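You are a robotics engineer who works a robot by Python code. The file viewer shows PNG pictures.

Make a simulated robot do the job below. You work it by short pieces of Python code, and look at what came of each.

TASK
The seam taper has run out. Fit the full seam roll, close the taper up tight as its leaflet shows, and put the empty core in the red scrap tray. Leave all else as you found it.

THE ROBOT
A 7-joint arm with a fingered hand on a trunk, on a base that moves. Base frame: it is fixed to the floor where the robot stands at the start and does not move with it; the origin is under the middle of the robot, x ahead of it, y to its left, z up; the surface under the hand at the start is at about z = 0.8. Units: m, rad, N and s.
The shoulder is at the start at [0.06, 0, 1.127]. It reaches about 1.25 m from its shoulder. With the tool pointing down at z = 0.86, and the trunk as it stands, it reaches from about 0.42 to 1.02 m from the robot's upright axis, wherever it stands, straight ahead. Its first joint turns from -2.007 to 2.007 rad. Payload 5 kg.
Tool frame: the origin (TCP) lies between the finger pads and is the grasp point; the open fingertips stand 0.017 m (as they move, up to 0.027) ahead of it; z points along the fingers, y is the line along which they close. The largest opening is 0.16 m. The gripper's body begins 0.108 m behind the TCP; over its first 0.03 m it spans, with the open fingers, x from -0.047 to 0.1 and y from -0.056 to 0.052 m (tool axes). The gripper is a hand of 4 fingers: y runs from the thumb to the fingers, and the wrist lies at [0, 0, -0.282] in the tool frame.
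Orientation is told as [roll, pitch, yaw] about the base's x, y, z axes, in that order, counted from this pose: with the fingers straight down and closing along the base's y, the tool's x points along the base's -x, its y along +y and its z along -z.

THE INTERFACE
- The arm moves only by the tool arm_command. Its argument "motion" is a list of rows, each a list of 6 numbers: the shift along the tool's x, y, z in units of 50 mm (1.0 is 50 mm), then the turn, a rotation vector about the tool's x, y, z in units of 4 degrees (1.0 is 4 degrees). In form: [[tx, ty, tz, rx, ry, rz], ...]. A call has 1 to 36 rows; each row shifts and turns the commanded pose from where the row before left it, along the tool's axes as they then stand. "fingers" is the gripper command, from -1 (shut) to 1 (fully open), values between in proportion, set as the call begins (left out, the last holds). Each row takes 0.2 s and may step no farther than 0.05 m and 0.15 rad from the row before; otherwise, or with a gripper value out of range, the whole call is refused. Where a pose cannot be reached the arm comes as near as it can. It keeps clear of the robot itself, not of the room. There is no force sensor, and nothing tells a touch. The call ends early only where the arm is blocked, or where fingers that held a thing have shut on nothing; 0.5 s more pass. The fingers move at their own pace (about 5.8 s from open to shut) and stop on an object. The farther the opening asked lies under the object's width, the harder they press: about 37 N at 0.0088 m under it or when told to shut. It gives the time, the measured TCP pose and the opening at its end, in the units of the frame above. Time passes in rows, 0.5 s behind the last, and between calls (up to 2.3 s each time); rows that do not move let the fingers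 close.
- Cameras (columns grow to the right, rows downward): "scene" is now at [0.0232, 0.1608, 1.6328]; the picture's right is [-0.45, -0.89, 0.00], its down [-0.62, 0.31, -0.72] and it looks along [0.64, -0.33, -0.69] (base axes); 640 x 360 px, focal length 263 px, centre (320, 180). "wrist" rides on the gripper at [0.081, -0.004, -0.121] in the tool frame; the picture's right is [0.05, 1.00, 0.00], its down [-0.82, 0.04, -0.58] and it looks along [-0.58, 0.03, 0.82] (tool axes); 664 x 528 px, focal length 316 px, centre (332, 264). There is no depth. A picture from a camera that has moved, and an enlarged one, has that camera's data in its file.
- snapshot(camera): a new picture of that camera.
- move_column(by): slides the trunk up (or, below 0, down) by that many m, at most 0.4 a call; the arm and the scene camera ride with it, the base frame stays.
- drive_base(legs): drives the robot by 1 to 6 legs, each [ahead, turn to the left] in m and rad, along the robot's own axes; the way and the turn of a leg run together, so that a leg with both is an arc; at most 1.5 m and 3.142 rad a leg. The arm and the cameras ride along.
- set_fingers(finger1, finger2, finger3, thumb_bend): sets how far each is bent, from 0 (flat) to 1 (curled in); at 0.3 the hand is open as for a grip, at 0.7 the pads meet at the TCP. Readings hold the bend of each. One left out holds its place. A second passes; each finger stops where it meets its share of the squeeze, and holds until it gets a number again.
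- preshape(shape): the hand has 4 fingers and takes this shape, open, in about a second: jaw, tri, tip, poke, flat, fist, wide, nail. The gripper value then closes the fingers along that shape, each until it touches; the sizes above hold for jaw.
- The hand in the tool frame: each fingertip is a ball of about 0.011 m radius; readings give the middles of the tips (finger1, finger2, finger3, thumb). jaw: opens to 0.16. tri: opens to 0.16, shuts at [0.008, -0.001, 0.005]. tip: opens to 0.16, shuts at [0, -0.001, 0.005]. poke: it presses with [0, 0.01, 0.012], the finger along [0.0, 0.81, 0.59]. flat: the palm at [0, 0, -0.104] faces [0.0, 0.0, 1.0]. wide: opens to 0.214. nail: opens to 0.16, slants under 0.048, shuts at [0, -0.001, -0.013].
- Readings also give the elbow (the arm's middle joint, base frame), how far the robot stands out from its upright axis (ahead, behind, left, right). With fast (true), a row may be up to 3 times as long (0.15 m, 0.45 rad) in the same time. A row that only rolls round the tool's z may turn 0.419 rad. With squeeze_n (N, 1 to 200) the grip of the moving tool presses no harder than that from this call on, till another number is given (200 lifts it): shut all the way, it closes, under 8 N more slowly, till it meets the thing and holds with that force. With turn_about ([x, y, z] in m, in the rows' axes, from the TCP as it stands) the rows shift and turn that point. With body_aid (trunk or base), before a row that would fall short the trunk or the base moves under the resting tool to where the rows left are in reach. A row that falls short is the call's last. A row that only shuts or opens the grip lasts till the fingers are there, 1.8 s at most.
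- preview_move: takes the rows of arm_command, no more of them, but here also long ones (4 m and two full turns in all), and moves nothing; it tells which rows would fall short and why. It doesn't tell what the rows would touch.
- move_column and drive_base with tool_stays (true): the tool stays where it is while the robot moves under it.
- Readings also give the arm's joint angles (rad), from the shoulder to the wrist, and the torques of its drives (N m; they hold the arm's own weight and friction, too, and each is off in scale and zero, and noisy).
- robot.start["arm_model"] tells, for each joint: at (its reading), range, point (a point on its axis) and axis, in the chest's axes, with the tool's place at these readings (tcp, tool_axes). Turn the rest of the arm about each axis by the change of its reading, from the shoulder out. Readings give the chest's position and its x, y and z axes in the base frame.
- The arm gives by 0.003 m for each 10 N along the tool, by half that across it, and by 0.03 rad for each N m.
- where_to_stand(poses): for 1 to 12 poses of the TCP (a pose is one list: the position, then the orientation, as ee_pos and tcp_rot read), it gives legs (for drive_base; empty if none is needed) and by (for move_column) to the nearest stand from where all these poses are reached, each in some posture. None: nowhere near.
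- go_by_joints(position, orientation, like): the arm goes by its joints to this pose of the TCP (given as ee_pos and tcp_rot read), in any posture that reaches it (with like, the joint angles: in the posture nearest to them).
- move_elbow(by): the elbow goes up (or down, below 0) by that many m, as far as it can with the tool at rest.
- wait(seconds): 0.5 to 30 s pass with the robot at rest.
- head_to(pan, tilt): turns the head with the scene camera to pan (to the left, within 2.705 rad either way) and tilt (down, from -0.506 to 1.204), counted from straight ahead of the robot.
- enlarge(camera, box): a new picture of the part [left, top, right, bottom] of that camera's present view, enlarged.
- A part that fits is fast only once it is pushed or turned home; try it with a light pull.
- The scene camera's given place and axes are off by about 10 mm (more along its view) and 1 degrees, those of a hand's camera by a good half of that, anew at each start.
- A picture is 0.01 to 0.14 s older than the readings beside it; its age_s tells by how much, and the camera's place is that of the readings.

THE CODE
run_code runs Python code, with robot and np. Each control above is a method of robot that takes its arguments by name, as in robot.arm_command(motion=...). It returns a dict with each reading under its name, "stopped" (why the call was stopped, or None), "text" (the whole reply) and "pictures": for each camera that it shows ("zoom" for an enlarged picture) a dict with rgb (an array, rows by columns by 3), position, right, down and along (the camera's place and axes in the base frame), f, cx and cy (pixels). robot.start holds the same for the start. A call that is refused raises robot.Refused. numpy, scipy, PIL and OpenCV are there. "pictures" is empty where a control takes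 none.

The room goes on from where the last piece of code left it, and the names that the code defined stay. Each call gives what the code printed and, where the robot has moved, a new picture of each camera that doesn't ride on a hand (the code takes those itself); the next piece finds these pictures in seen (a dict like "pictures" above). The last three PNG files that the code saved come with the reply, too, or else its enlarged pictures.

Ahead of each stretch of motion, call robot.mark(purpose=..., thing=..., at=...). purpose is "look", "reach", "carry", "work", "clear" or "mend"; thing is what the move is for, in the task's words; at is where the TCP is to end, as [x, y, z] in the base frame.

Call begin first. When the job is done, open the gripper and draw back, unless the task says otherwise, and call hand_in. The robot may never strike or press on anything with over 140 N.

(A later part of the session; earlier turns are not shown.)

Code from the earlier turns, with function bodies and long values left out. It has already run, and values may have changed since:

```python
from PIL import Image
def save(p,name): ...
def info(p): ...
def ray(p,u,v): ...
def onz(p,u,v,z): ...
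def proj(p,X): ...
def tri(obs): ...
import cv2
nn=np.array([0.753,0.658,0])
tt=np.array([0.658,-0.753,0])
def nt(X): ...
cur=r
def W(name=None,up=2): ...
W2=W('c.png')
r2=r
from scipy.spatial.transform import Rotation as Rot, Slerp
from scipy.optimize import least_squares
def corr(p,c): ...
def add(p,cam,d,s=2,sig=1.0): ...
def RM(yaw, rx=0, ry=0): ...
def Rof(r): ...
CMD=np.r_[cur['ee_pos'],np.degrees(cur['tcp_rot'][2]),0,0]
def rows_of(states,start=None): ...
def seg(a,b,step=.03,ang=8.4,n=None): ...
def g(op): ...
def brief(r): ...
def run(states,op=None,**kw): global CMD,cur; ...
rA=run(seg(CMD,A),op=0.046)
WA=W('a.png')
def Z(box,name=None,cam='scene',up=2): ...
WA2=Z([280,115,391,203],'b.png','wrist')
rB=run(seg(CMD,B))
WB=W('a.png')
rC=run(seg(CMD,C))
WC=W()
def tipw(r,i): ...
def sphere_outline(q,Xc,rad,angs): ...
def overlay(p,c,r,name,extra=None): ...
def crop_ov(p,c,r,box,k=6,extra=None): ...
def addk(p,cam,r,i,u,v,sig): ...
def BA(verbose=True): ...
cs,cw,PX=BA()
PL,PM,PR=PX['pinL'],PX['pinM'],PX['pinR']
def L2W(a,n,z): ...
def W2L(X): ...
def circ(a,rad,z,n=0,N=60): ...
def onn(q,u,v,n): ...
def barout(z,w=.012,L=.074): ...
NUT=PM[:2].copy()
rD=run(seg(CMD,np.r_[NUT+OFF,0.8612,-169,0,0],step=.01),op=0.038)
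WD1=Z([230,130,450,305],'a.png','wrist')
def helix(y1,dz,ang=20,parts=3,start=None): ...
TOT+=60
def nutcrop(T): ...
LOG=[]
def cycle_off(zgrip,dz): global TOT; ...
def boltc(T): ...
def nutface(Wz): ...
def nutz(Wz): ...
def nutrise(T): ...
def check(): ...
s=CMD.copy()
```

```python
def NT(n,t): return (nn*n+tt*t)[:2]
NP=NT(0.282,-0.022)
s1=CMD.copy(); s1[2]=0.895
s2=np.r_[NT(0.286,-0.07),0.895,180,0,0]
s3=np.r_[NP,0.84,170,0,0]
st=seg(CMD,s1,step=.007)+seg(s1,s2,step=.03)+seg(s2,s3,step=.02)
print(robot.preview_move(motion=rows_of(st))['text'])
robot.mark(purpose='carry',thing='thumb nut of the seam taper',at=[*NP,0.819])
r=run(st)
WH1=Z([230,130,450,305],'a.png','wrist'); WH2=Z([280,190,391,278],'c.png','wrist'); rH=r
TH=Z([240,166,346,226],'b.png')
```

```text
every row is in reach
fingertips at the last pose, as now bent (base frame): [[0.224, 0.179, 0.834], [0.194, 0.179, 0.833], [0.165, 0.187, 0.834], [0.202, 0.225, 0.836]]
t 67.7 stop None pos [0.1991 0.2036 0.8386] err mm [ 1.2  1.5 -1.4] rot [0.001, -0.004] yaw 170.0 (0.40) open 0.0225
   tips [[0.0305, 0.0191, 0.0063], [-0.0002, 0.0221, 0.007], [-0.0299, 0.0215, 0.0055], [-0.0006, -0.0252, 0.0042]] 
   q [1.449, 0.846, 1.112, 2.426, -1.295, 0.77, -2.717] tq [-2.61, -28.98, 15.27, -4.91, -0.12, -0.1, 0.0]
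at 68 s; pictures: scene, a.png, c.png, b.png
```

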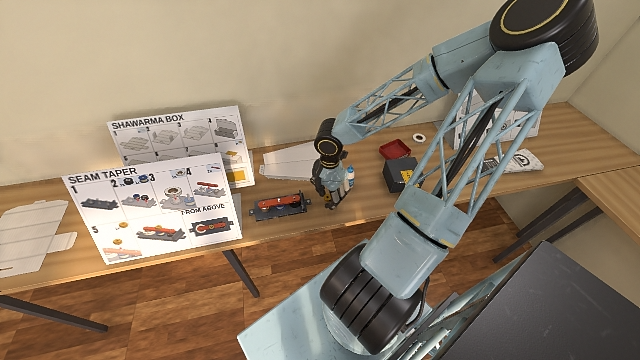

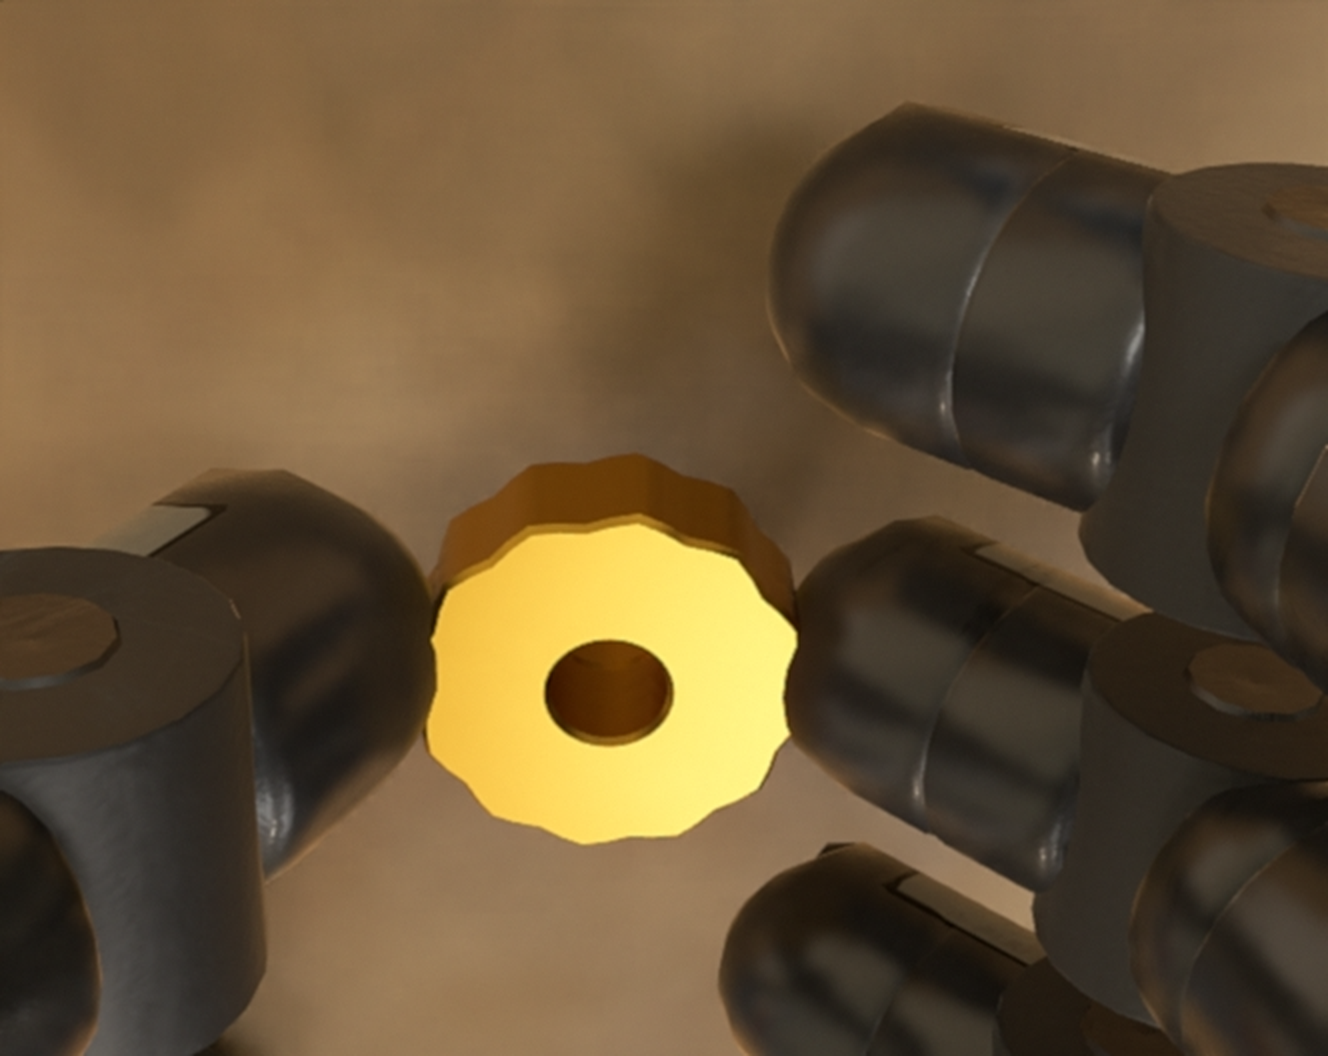

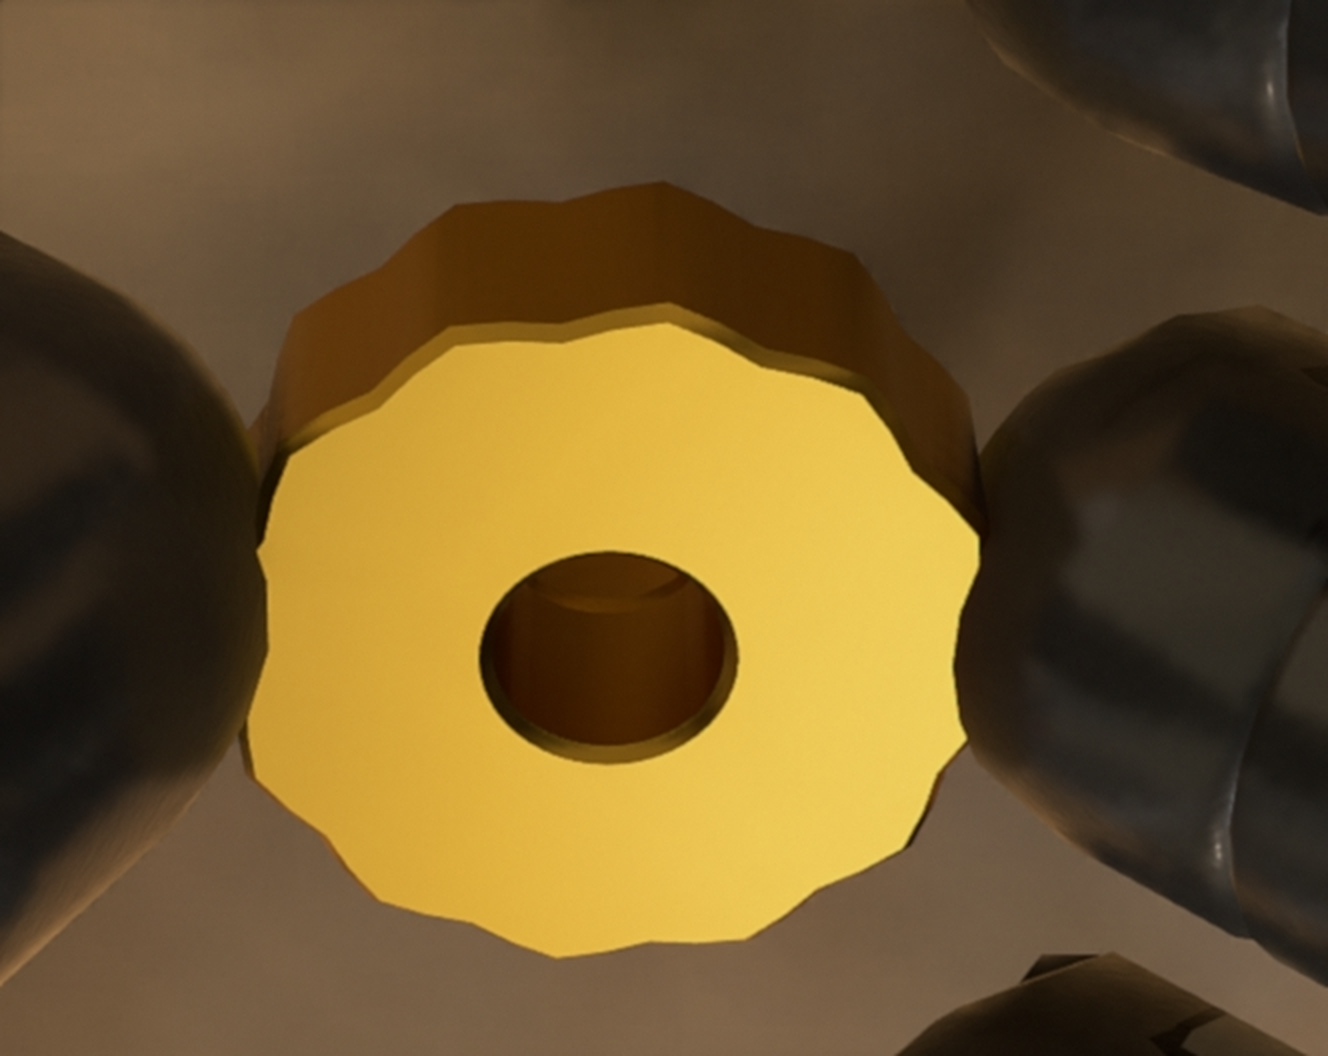

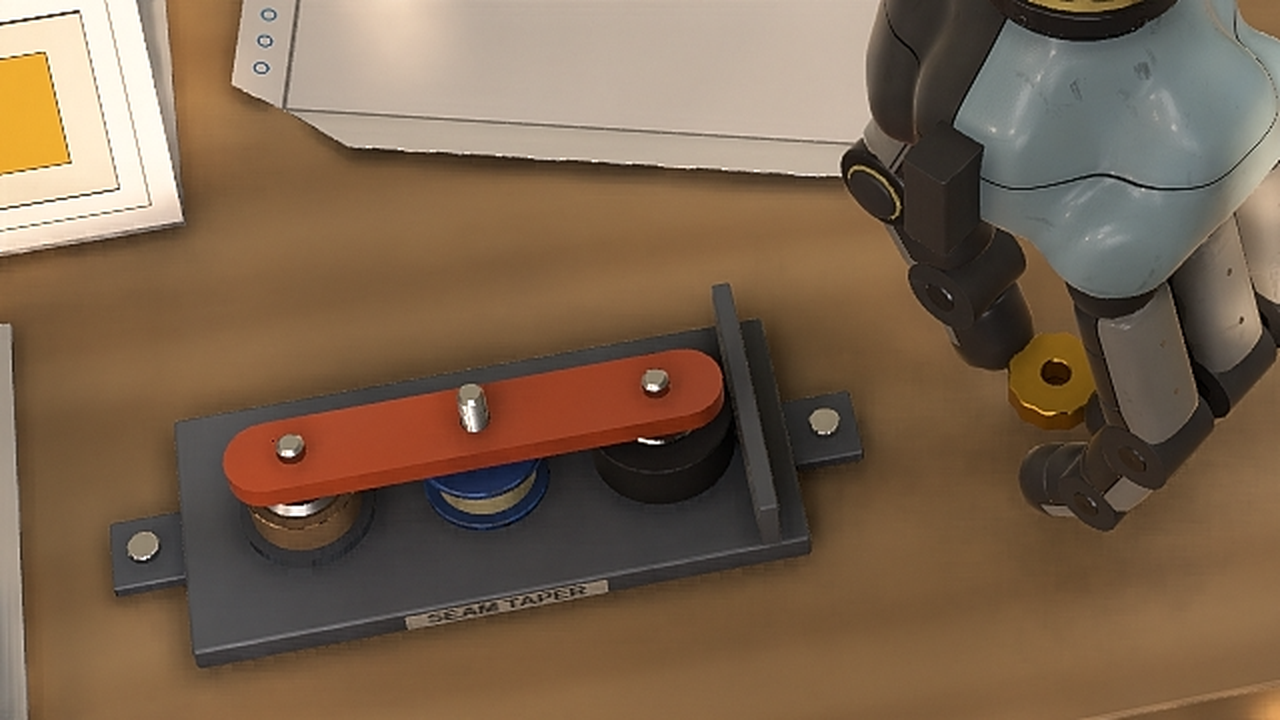

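```python
def toolcam(p,r):
    q=corr(p,cw); R=Rof(r); t=dict(q); t['position']=R.T@(q['position']-np.array(r['ee_pos']))
    for k in('right','down','along'): t[k]=R.T@q[k]
    return t
tc=[toolcam(p,r) for p,r in [(WA,rA),(WB,rB),(WC,rC),(WD1,rD),(WH2,rH)]+[(l[2],l[3]) for l in LOG]]
print(np.array([t['position'] for t in tc]))
TC0={k:np.mean([t[k] for t in tc],0) for k in('position','right','down','along')}
def tcam(p): return dict(TC0,f=p['f'],cx=p['cx'],cy=p['cy'],rgb=p['rgb'])
def fitnut(p,pts,rad=.0144):
    q=tcam(p)
    def res(x):
        R=Rot.from_rotvec([x[3],x[4],0]).as_matrix()
        return np.concatenate([proj(q,x[:3]+R@[rad*np.cos(x[5]+i*np.pi/6),rad*np.sin(x[5]+i*np.pi/6),0])-np.array(uv)/2 for i,uv in pts.items()])
    s=least_squares(res,np.zeros(6),x_scale=[.001]*3+[.05]*3); print('top centre mm',s.x[:3]*1e3,'tilt x,y, spin deg',np.degrees(s.x[3:]),'rms',np.sqrt(np.mean(s.fun**2))); return s.x
fitnut(WH2,{-1:(456,346),0:(668,323),1:(862,394),4:(905,848),5:(745,940),6:(557,957),7:(380,901),8:(255,778),10:(290,456)})
print([np.hypot(*W2L(onz(corr(WA2,cw),u/2,v/2,.858))[:2]) for u,v in [(610,297),(738,305),(710,764),(590,758)]])
qh=corr(TH,cs)
print([onn(qh,u/2,v/2,-.041) for u,v in [(195,654),(198,668),(811,541),(810,554),(505,596),(507,611)]])
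print('post',onn(qh,475/2,433/2,-.004),onn(qh,471/2,392/2,0),'wall top',onn(qh,766/2,507/2,-.037),onn(qh,722/2,285/2,.037))
Image.fromarray(crop_ov(TH,cs,None,(100,160,340,340),6)).save('a.png')
```

```text
[[ 0.0721 -0.0029 -0.1193]
 [ 0.0746 -0.0021 -0.1184]
 [ 0.0741 -0.0025 -0.1169]
 [ 0.0745 -0.0026 -0.1179]
 [ 0.0745  0.0003 -0.1191]
 [ 0.0753 -0.0028 -0.1181]
 [ 0.0751 -0.0021 -0.1189]
 [ 0.0748 -0.0027 -0.1191]
 [ 0.0741 -0.0019 -0.1178]
 [ 0.0744 -0.0025 -0.1181]]
top centre mm [-0.3082 -0.2169  0.0537] tilt x,y, spin deg [1.4391 2.8147 5.4955] rms 0.31272664010140244
[np.float64(0.013690802319614115), np.float64(0.013788480565698447), np.float64(0.015592189276938619), np.float64(0.015415687365002307)]
[array([-0.0915, -0.041 ,  0.8093]), array([-0.0921, -0.041 ,  0.8014]), array([ 0.0916, -0.041 ,  0.8086]), array([ 0.0911, -0.041 ,  0.8014]), array([-0.0005, -0.041 ,  0.8096]), array([-0.0009, -0.041 ,  0.8011])]
post [-0.0011 -0.004   0.8422] [ 0.0001 -0.      0.8574] wall top [ 0.0794 -0.037   0.8254] [0.0796 0.037  0.8383]
at 68 s; pictures: a.png
```

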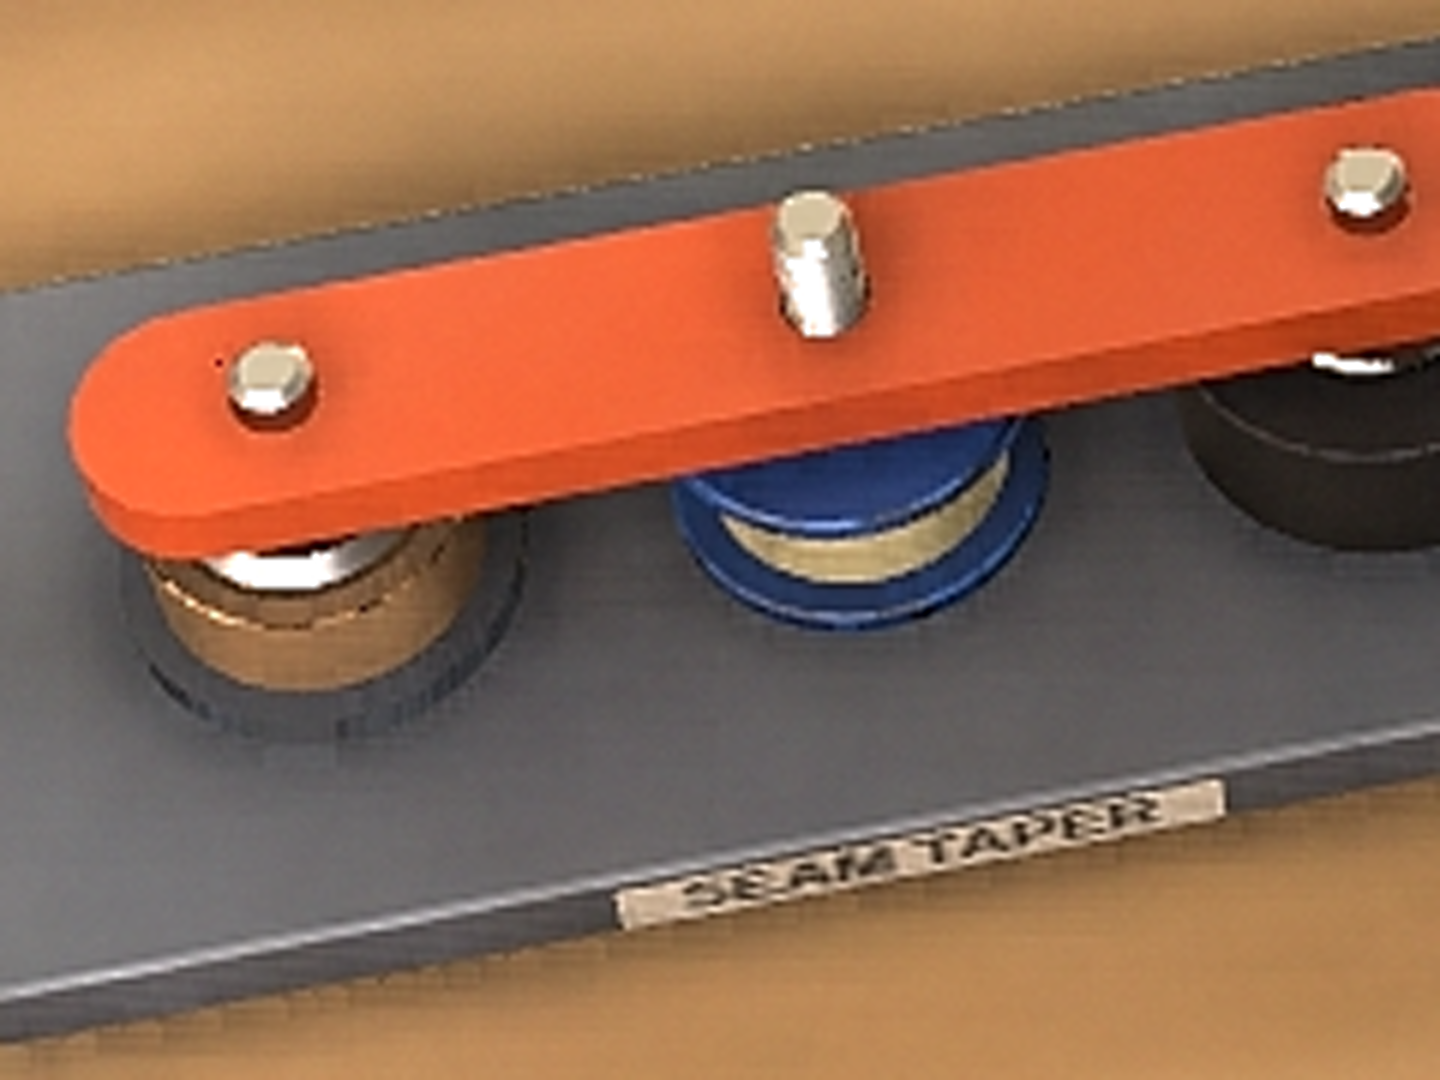

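```python
prs=[(WA,rA),(WB,rB),(WC,rC),(WD1,rD),(WH2,rH),(W2,r2)]+[(l[2],l[3]) for l in LOG]
def camR(p):
    U,_,Vt=np.linalg.svd(np.stack([p['right'],p['down'],p['along']],1)); return U@Vt
nomp=np.median([Rof(r).T@(p['position']-np.array(r['ee_pos'])) for p,r in prs],0)
nomR=Rot.from_matrix([Rof(r).T@camR(p) for p,r in prs]).mean().as_matrix(); print(nomp,nomR.T)
def tcp_cam(p):
    R=camR(p)@nomR.T; return p['position']-R@nomp,R
def tcperr(p):
    X,R=tcp_cam(p); print('   cam-tcp',X,'err mm',np.round((X-CMD[:3])*1e3,1),'rot err deg (tool axes)',np.round(np.degrees(Rot.from_matrix(RM(*CMD[3:]).T@R).as_rotvec()),2)); return X
q=corr(dict(position=nomp,right=nomR[:,0],down=nomR[:,1],along=nomR[:,2]),cw); TC0={k:q[k] for k in TC0}; print(TC0)
for p,r in prs: print(tcp_cam(p)[0],r['ee_pos'])
s=CMD.copy(); s[2]=0.823; s2=s.copy(); s2[2]=0.819
r=run(seg(CMD,s,step=.009)+seg(s,s2,step=.002))
WI=Z([280,190,391,278],'a.png','wrist'); tcperr(WI)
robot.mark(purpose='clear',thing='thumb nut of the seam taper',at=[*NP,0.88])
r=run([CMD.copy()],op=0.042)
WJ=Z([280,190,391,278],'b.png','wrist'); tcperr(WJ); rJ=r
```

```text
[ 0.0817 -0.0041 -0.1205] [[ 0.0519  0.9987  0.0001]
 [-0.8153  0.0424 -0.5774]
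 [-0.5767  0.0299  0.8164]]
{'position': array([ 0.0745, -0.0025, -0.1181]), 'right': array([0.0489, 0.9988, 0.0101]), 'down': array([-0.8113,  0.0456, -0.5829]), 'along': array([-0.5826,  0.0203,  0.8125])}
[0.0966 0.3415 0.9738] [0.0953, 0.3436, 0.9726]
[0.096  0.3428 0.9301] [0.0956, 0.3428, 0.9298]
[0.095  0.3426 0.8892] [0.0952, 0.3424, 0.8906]
[0.0966 0.3449 0.8609] [0.0965, 0.345, 0.8612]
[0.1983 0.2009 0.8398] [0.1991, 0.2036, 0.8386]
[0.3511 0.2816 0.9846] [0.3499, 0.2824, 0.9859]
[0.0968 0.3435 0.8641] [0.0962, 0.343, 0.8641]
[0.0968 0.3446 0.8644] [0.0962, 0.345, 0.8635]
[0.0963 0.3439 0.8654] [0.096, 0.3437, 0.8644]
[0.0969 0.344  0.865 ] [0.0972, 0.3446, 0.8653]
[0.0959 0.3424 0.8705] [0.0959, 0.3423, 0.8706]
t 69.0 stop None pos [0.2006 0.2025 0.82  ] err mm [2.7 0.4 1. ] rot [-0.004, 0.002] yaw 170.0 (-0.06) open 0.0214
   tips [[0.0308, 0.0154, 0.0053], [-0.0003, 0.0231, 0.0073], [-0.0306, 0.017, 0.0044], [-0.0007, -0.0228, 0.0042]] 
   q [1.41, 0.867, 1.054, 2.429, -1.37, 0.742, -2.651] tq [-2.21, -29.12, 14.84, -3.51, -0.25, 0.21, -0.03]
   cam-tcp [0.1986 0.2014 0.8194] err mm [ 0.7 -0.7  0.4] rot err deg (tool axes) [0.18 0.11 0.11]
t 70.7 stop None pos [0.2008 0.2024 0.8197] err mm [2.9 0.3 0.7] rot [-0.004, 0.002] yaw 170.0 (-0.06) open 0.0457
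   tips [[0.0307, 0.0315, 0.0062], [0.0007, 0.0363, 0.0058], [-0.0301, 0.0318, 0.006], [-0.0001, -0.0352, 0.0036]] 
   q [1.41, 0.867, 1.052, 2.429, -1.372, 0.742, -2.651] tq [-1.43, -30.18, 15.13, -3.02, -0.25, -0.15, 0.04]
   cam-tcp [0.1988 0.2012 0.8191] err mm [ 0.9 -0.9  0.1] rot err deg (tool axes) [0.2  0.13 0.1 ]
at 71 s; pictures: scene, a.png, b.png
```

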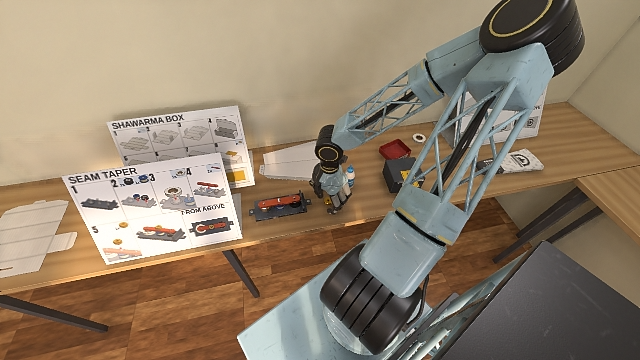

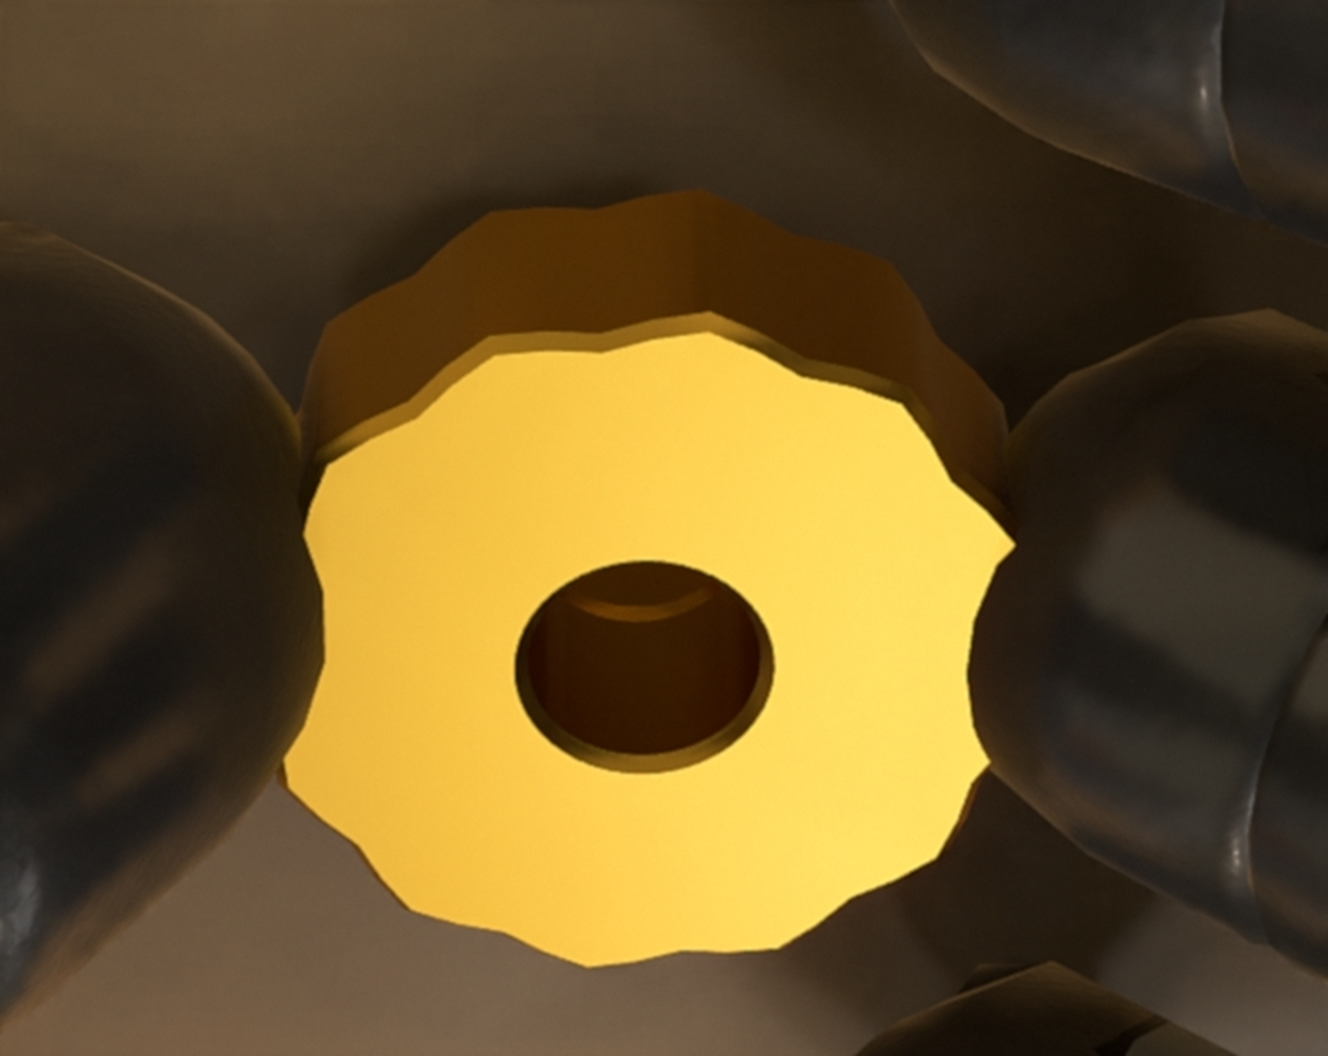

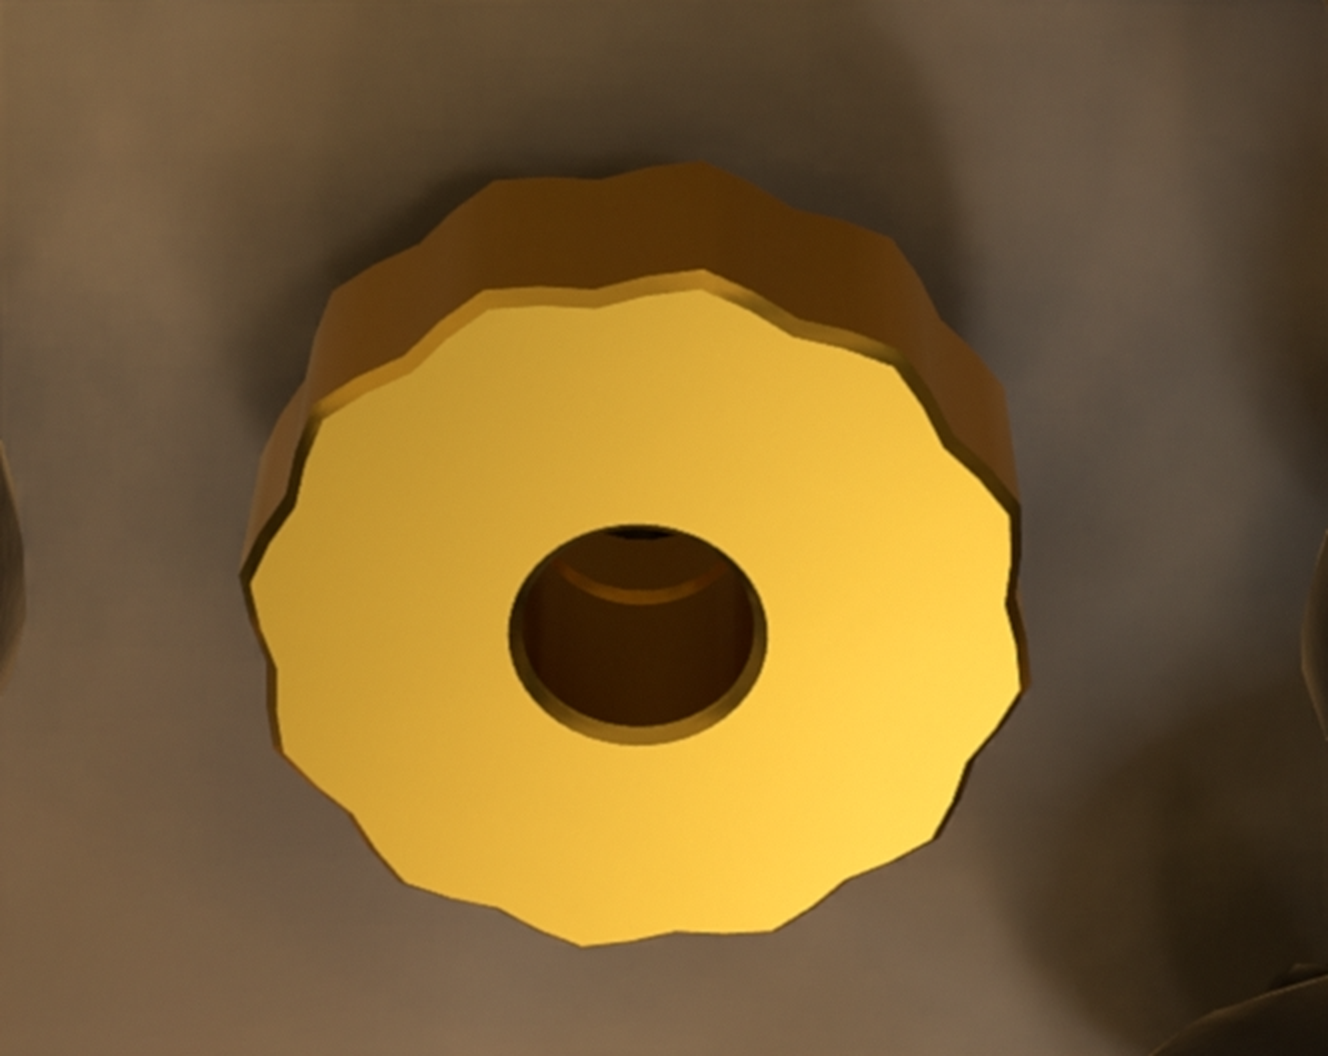

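```python
xn=fitnut(WJ,{-1:(489,310),0:(701,290),1:(893,366),2:(1009,515),3:(1019,690),4:(933,838),5:(773,930),6:(582,946),7:(406,883),8:(283,752),9:(251,582),10:(321,420)},rad=.0146)
X,R=tcp_cam(WJ); NUTPARK=X+R@xn[:3]; print(NUTPARK)
YB=131.1
robot.mark(purpose='reach',thing='orange bar of the seam taper',at=[*NUT,0.851])
s1=CMD.copy(); s1[2]=0.845
s2=np.r_[NT(0.286,-0.05),0.895,155,0,0]
s3=np.r_[NUT,0.89,YB,0,0]; s4=np.r_[NUT,0.8512,YB,0,0]
r=run(seg(CMD,s1,step=.013)+seg(s1,s2)+seg(s2,s3,step=.04)+seg(s3,s4,step=.013),op=0.042)
WK=Z([170,10,500,340],'a.png','wrist'); tcperr(WK)
TK=Z([228,166,334,226],'b.png')
```

```text
top centre mm [-0.4626  0.5419  2.5502] tilt x,y, spin deg [-0.4032  0.03    5.7121] rms 0.4482015406983794
[0.1983 0.2008 0.8165]
t 73.4 stop None pos [0.0953 0.3436 0.8508] err mm [-0.9  0.  -0.4] rot [0.0, -0.005] yaw 131.1 (-0.18) open 0.0426
   tips [[0.0307, 0.0315, 0.0062], [0.0008, 0.0314, 0.006], [-0.0301, 0.0318, 0.006], [-0.0006, -0.0344, 0.0041]] 
   q [0.967, 0.754, 1.014, 2.346, -1.136, 0.689, -1.785] tq [-1.6, -29.09, 13.87, -7.48, -0.18, -0.16, 0.07]
   cam-tcp [0.0972 0.3419 0.8504] err mm [ 1.  -1.7 -0.8] rot err deg (tool axes) [ 0.08 -0.29  0.07]
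at 73 s; pictures: scene, a.png, b.png
```

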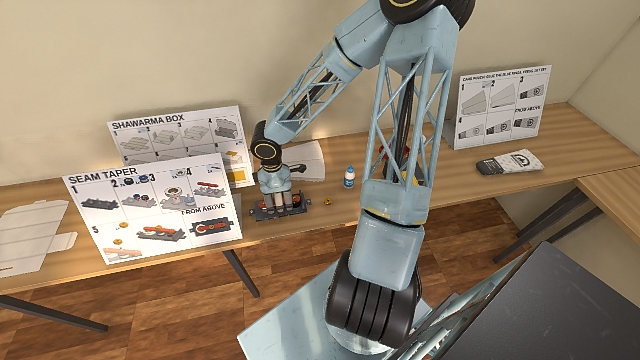

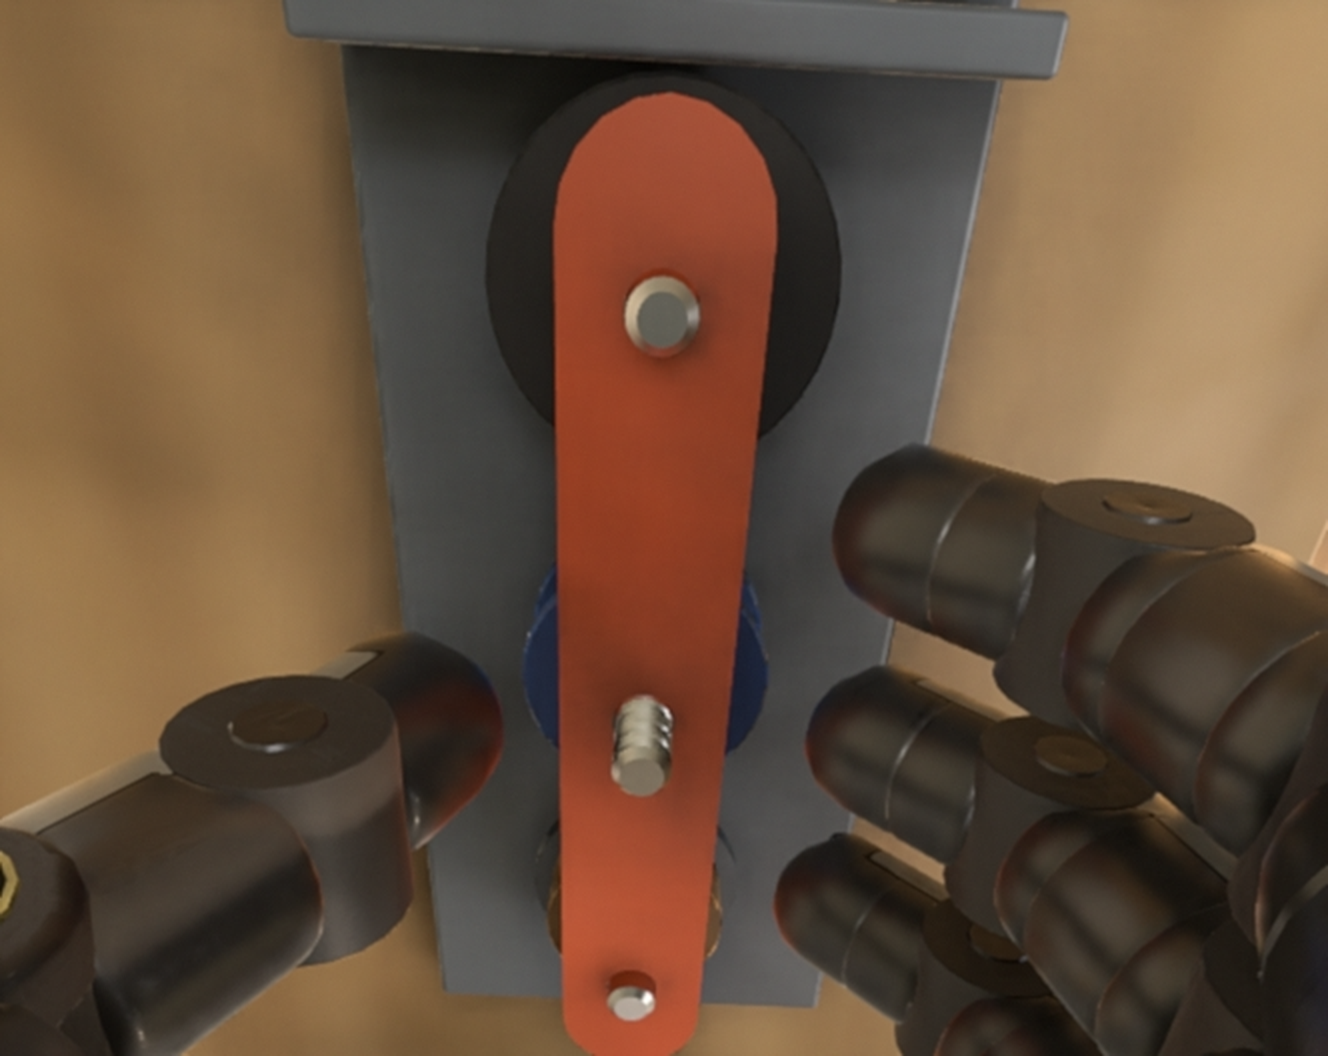

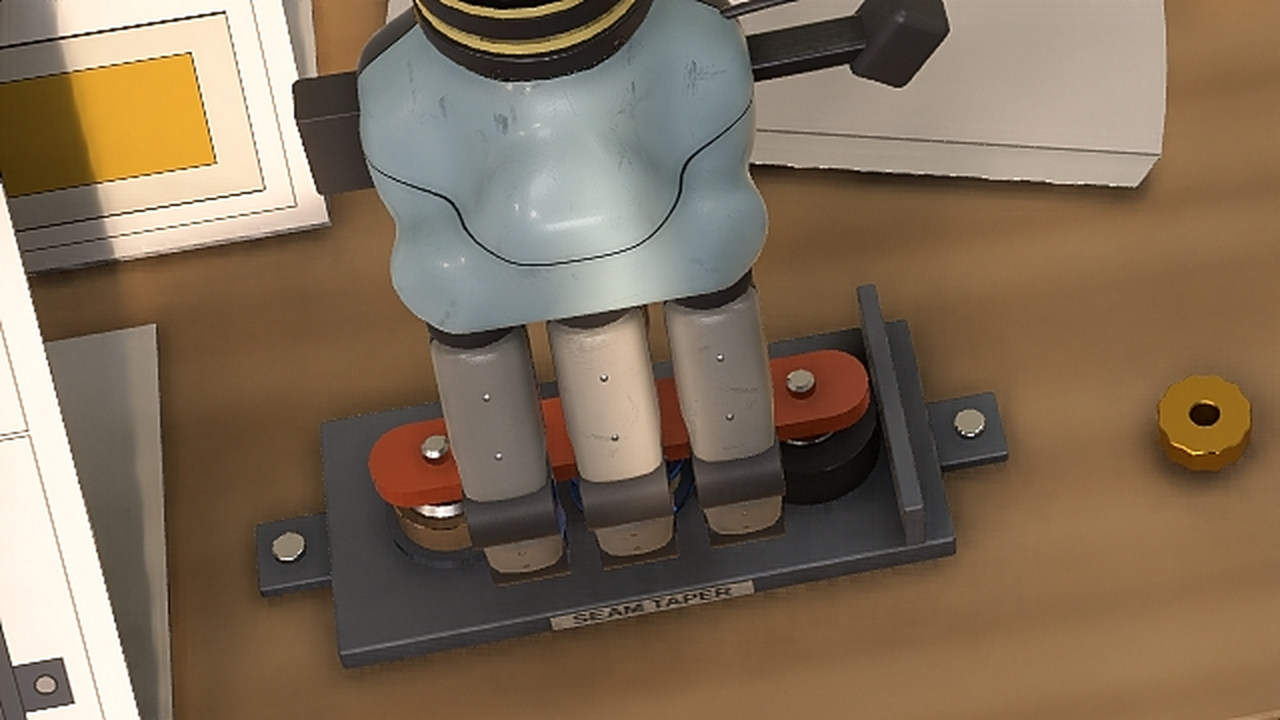

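```python
def pnp(p,obs,verbose=True):
    # true TCP pose from known points seen by the wrist camera
    q=tcam(p); X0,R0_=tcp_cam(p)
    def res(x):
        R=R0_@Rot.from_rotvec(x[3:]).as_matrix()
        e=[(proj(q,R.T@((PX[k] if isinstance(k,str) else np.array(k))-X0-x[:3]))-np.array(uv)/2)/(p['f']/600) for k,uv in obs.items()]
        return np.r_[np.concatenate(e),x[:3]/.001,x[3:]/.0015]
    s=least_squares(res,np.zeros(6),x_scale=.001); X=X0+s.x[:3]; R=R0_@Rot.from_rotvec(s.x[3:]).as_matrix()
    if verbose: print('   pnp tcp',X,'local',W2L(X),'err mm',np.round((X-CMD[:3])*1e3,1),'rot',np.round(np.degrees(Rot.from_matrix(RM(*CMD[3:]).T@R).as_rotvec()),2),'res',np.round(s.fun[:-6],1))
    return X,R
pnp(WK,dict(pinR=(662,321),pinM=(641,778),pinL=(631,1006)))
robot.mark(purpose='carry',thing='orange bar of the seam taper',at=[*NUT,0.89])
r=run([CMD.copy()],op=0.016,squeeze_n=16)
WL=Z([170,10,500,340],'a.png','wrist'); tcperr(WL)
s=CMD.copy(); s[2]+=0.006
r=run(seg(CMD,s,step=.002))
WM=Z([170,10,500,340],'b.png','wrist'); tcperr(WM)
TM=Z([228,166,334,226],'c.png')
```

```text
pnp tcp [0.0952 0.342  0.8513] local [ 0.0006 -0.0017  0.8513] err mm [-1.  -1.6  0.1] rot [ 0.08 -0.27  0.09] res [ 0.5 -0.3 -0.   1.5 -0.3 -1. ]
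t 75.1 stop None pos [0.0964 0.3428 0.8527] err mm [ 0.2 -0.8  1.5] rot [-0.001, -0.005] yaw 131.1 (-0.18) open 0.021
   tips [[0.03, 0.0176, 0.0063], [0.0004, 0.0186, 0.0051], [-0.0294, 0.0186, 0.0062], [-0.0002, -0.0169, 0.0008]] 
   q [0.969, 0.75, 1.016, 2.347, -1.136, 0.689, -1.787] tq [-2.35, -27.77, 12.32, -7.5, -0.37, -0.38, 0.03]
   cam-tcp [0.0969 0.3411 0.8531] err mm [ 0.7 -2.4  1.9] rot err deg (tool axes) [ 0.1  -0.23 -0.02]
t 76.2 stop None pos [0.0954 0.3434 0.8578] err mm [-0.8 -0.2  0.6] rot [0.0, -0.005] yaw 131.1 (-0.18) open 0.0153
   tips [[0.0303, 0.0166, 0.0062], [0.0012, 0.0185, 0.0064], [-0.0307, 0.0166, 0.0056], [0.0002, -0.019, 0.0029]] 
   q [0.974, 0.745, 1.026, 2.344, -1.121, 0.695, -1.798] tq [-1.61, -29.09, 13.22, -6.83, 0.01, -0.2, 0.06]
   cam-tcp [0.096  0.3443 0.8577] err mm [-0.1  0.7  0.5] rot err deg (tool axes) [ 0.06 -0.31  0.05]
at 76 s; pictures: scene, a.png, b.png, c.png
```

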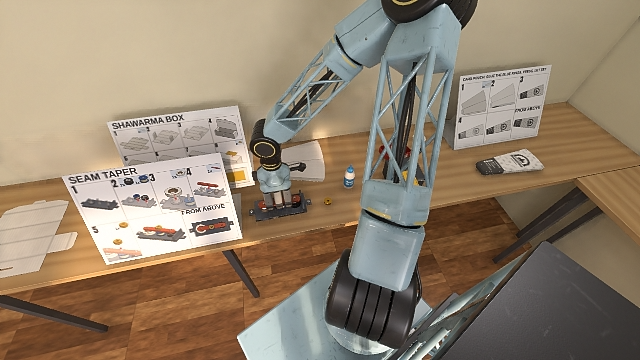

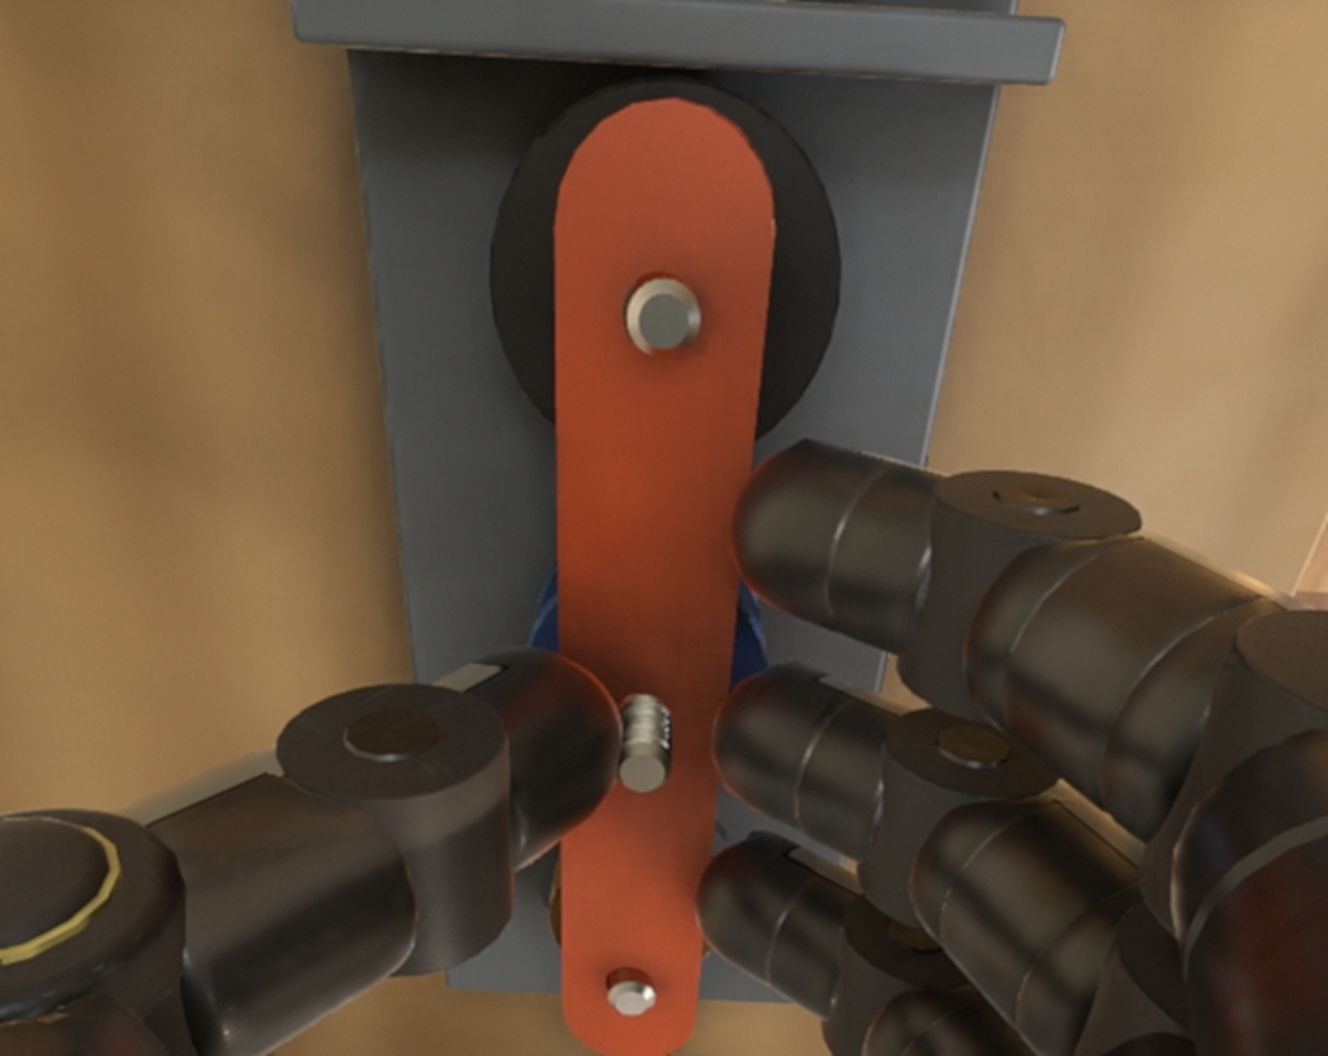

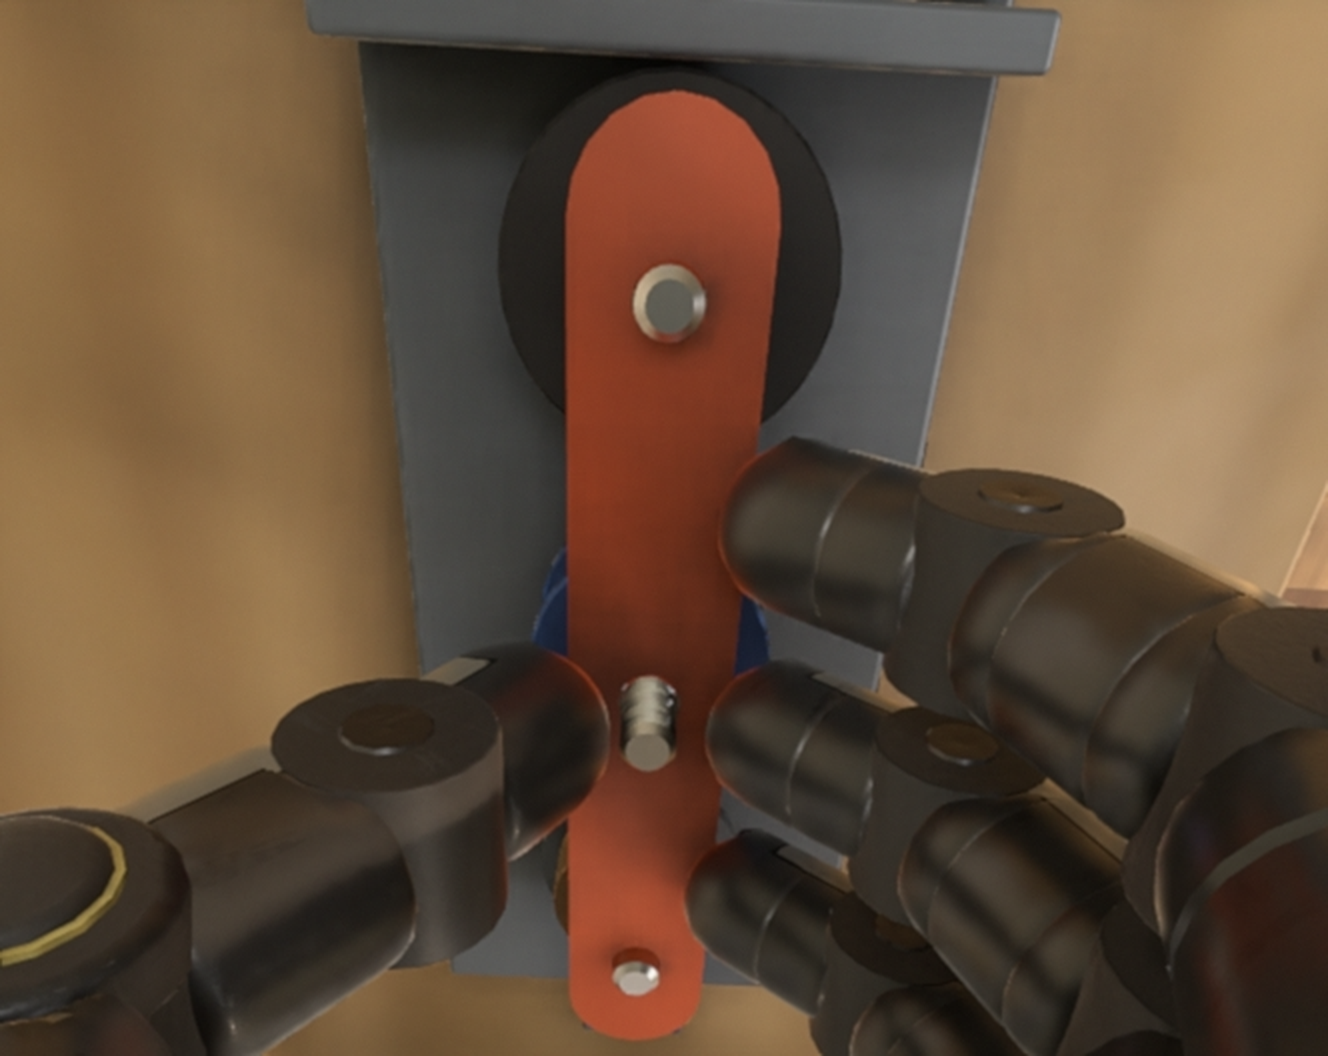

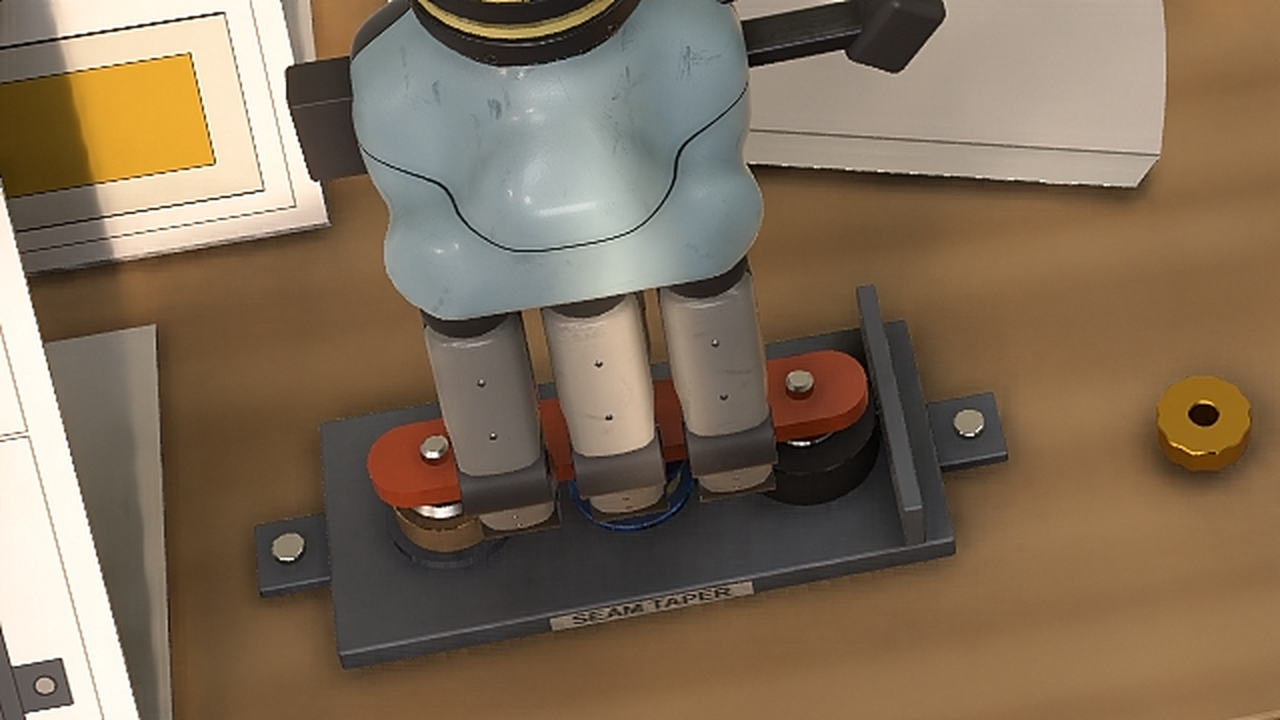

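```python
BO=-0.019
G=L2W(BO,0,0.8432)
robot.mark(purpose='mend',thing='orange bar of the seam taper',at=list(G))
s1=np.r_[G[:2],0.857,YB,-2.5,0]; s2=np.r_[G,YB,-2.5,0]
r=run([CMD.copy()]+seg(CMD,s1,n=3)+seg(s1,s2,n=3),op=0.038)
WN=Z([170,10,500,340],'a.png','wrist'); tcperr(WN)
TN=Z([228,166,334,226],'b.png')
```

```text
t 78.6 stop None pos [0.0832 0.3588 0.8434] err mm [-0.5  0.9  0.2] rot [0.043, -0.004] yaw 131.1 (-0.12) open 0.0363
   tips [[0.03, 0.0301, 0.0077], [0.0002, 0.029, 0.0072], [-0.0296, 0.0304, 0.0061], [0.0001, -0.031, 0.0044]] 
   q [0.918, 0.798, 1.005, 2.3, -1.094, 0.726, -1.801] tq [-0.95, -31.85, 14.98, -6.26, 0.01, -0.12, 0.12]
   cam-tcp [0.0846 0.3586 0.8436] err mm [0.9 0.7 0.4] rot err deg (tool axes) [ 0.06 -0.26  0.22]
at 79 s; pictures: scene, a.png, b.png
```

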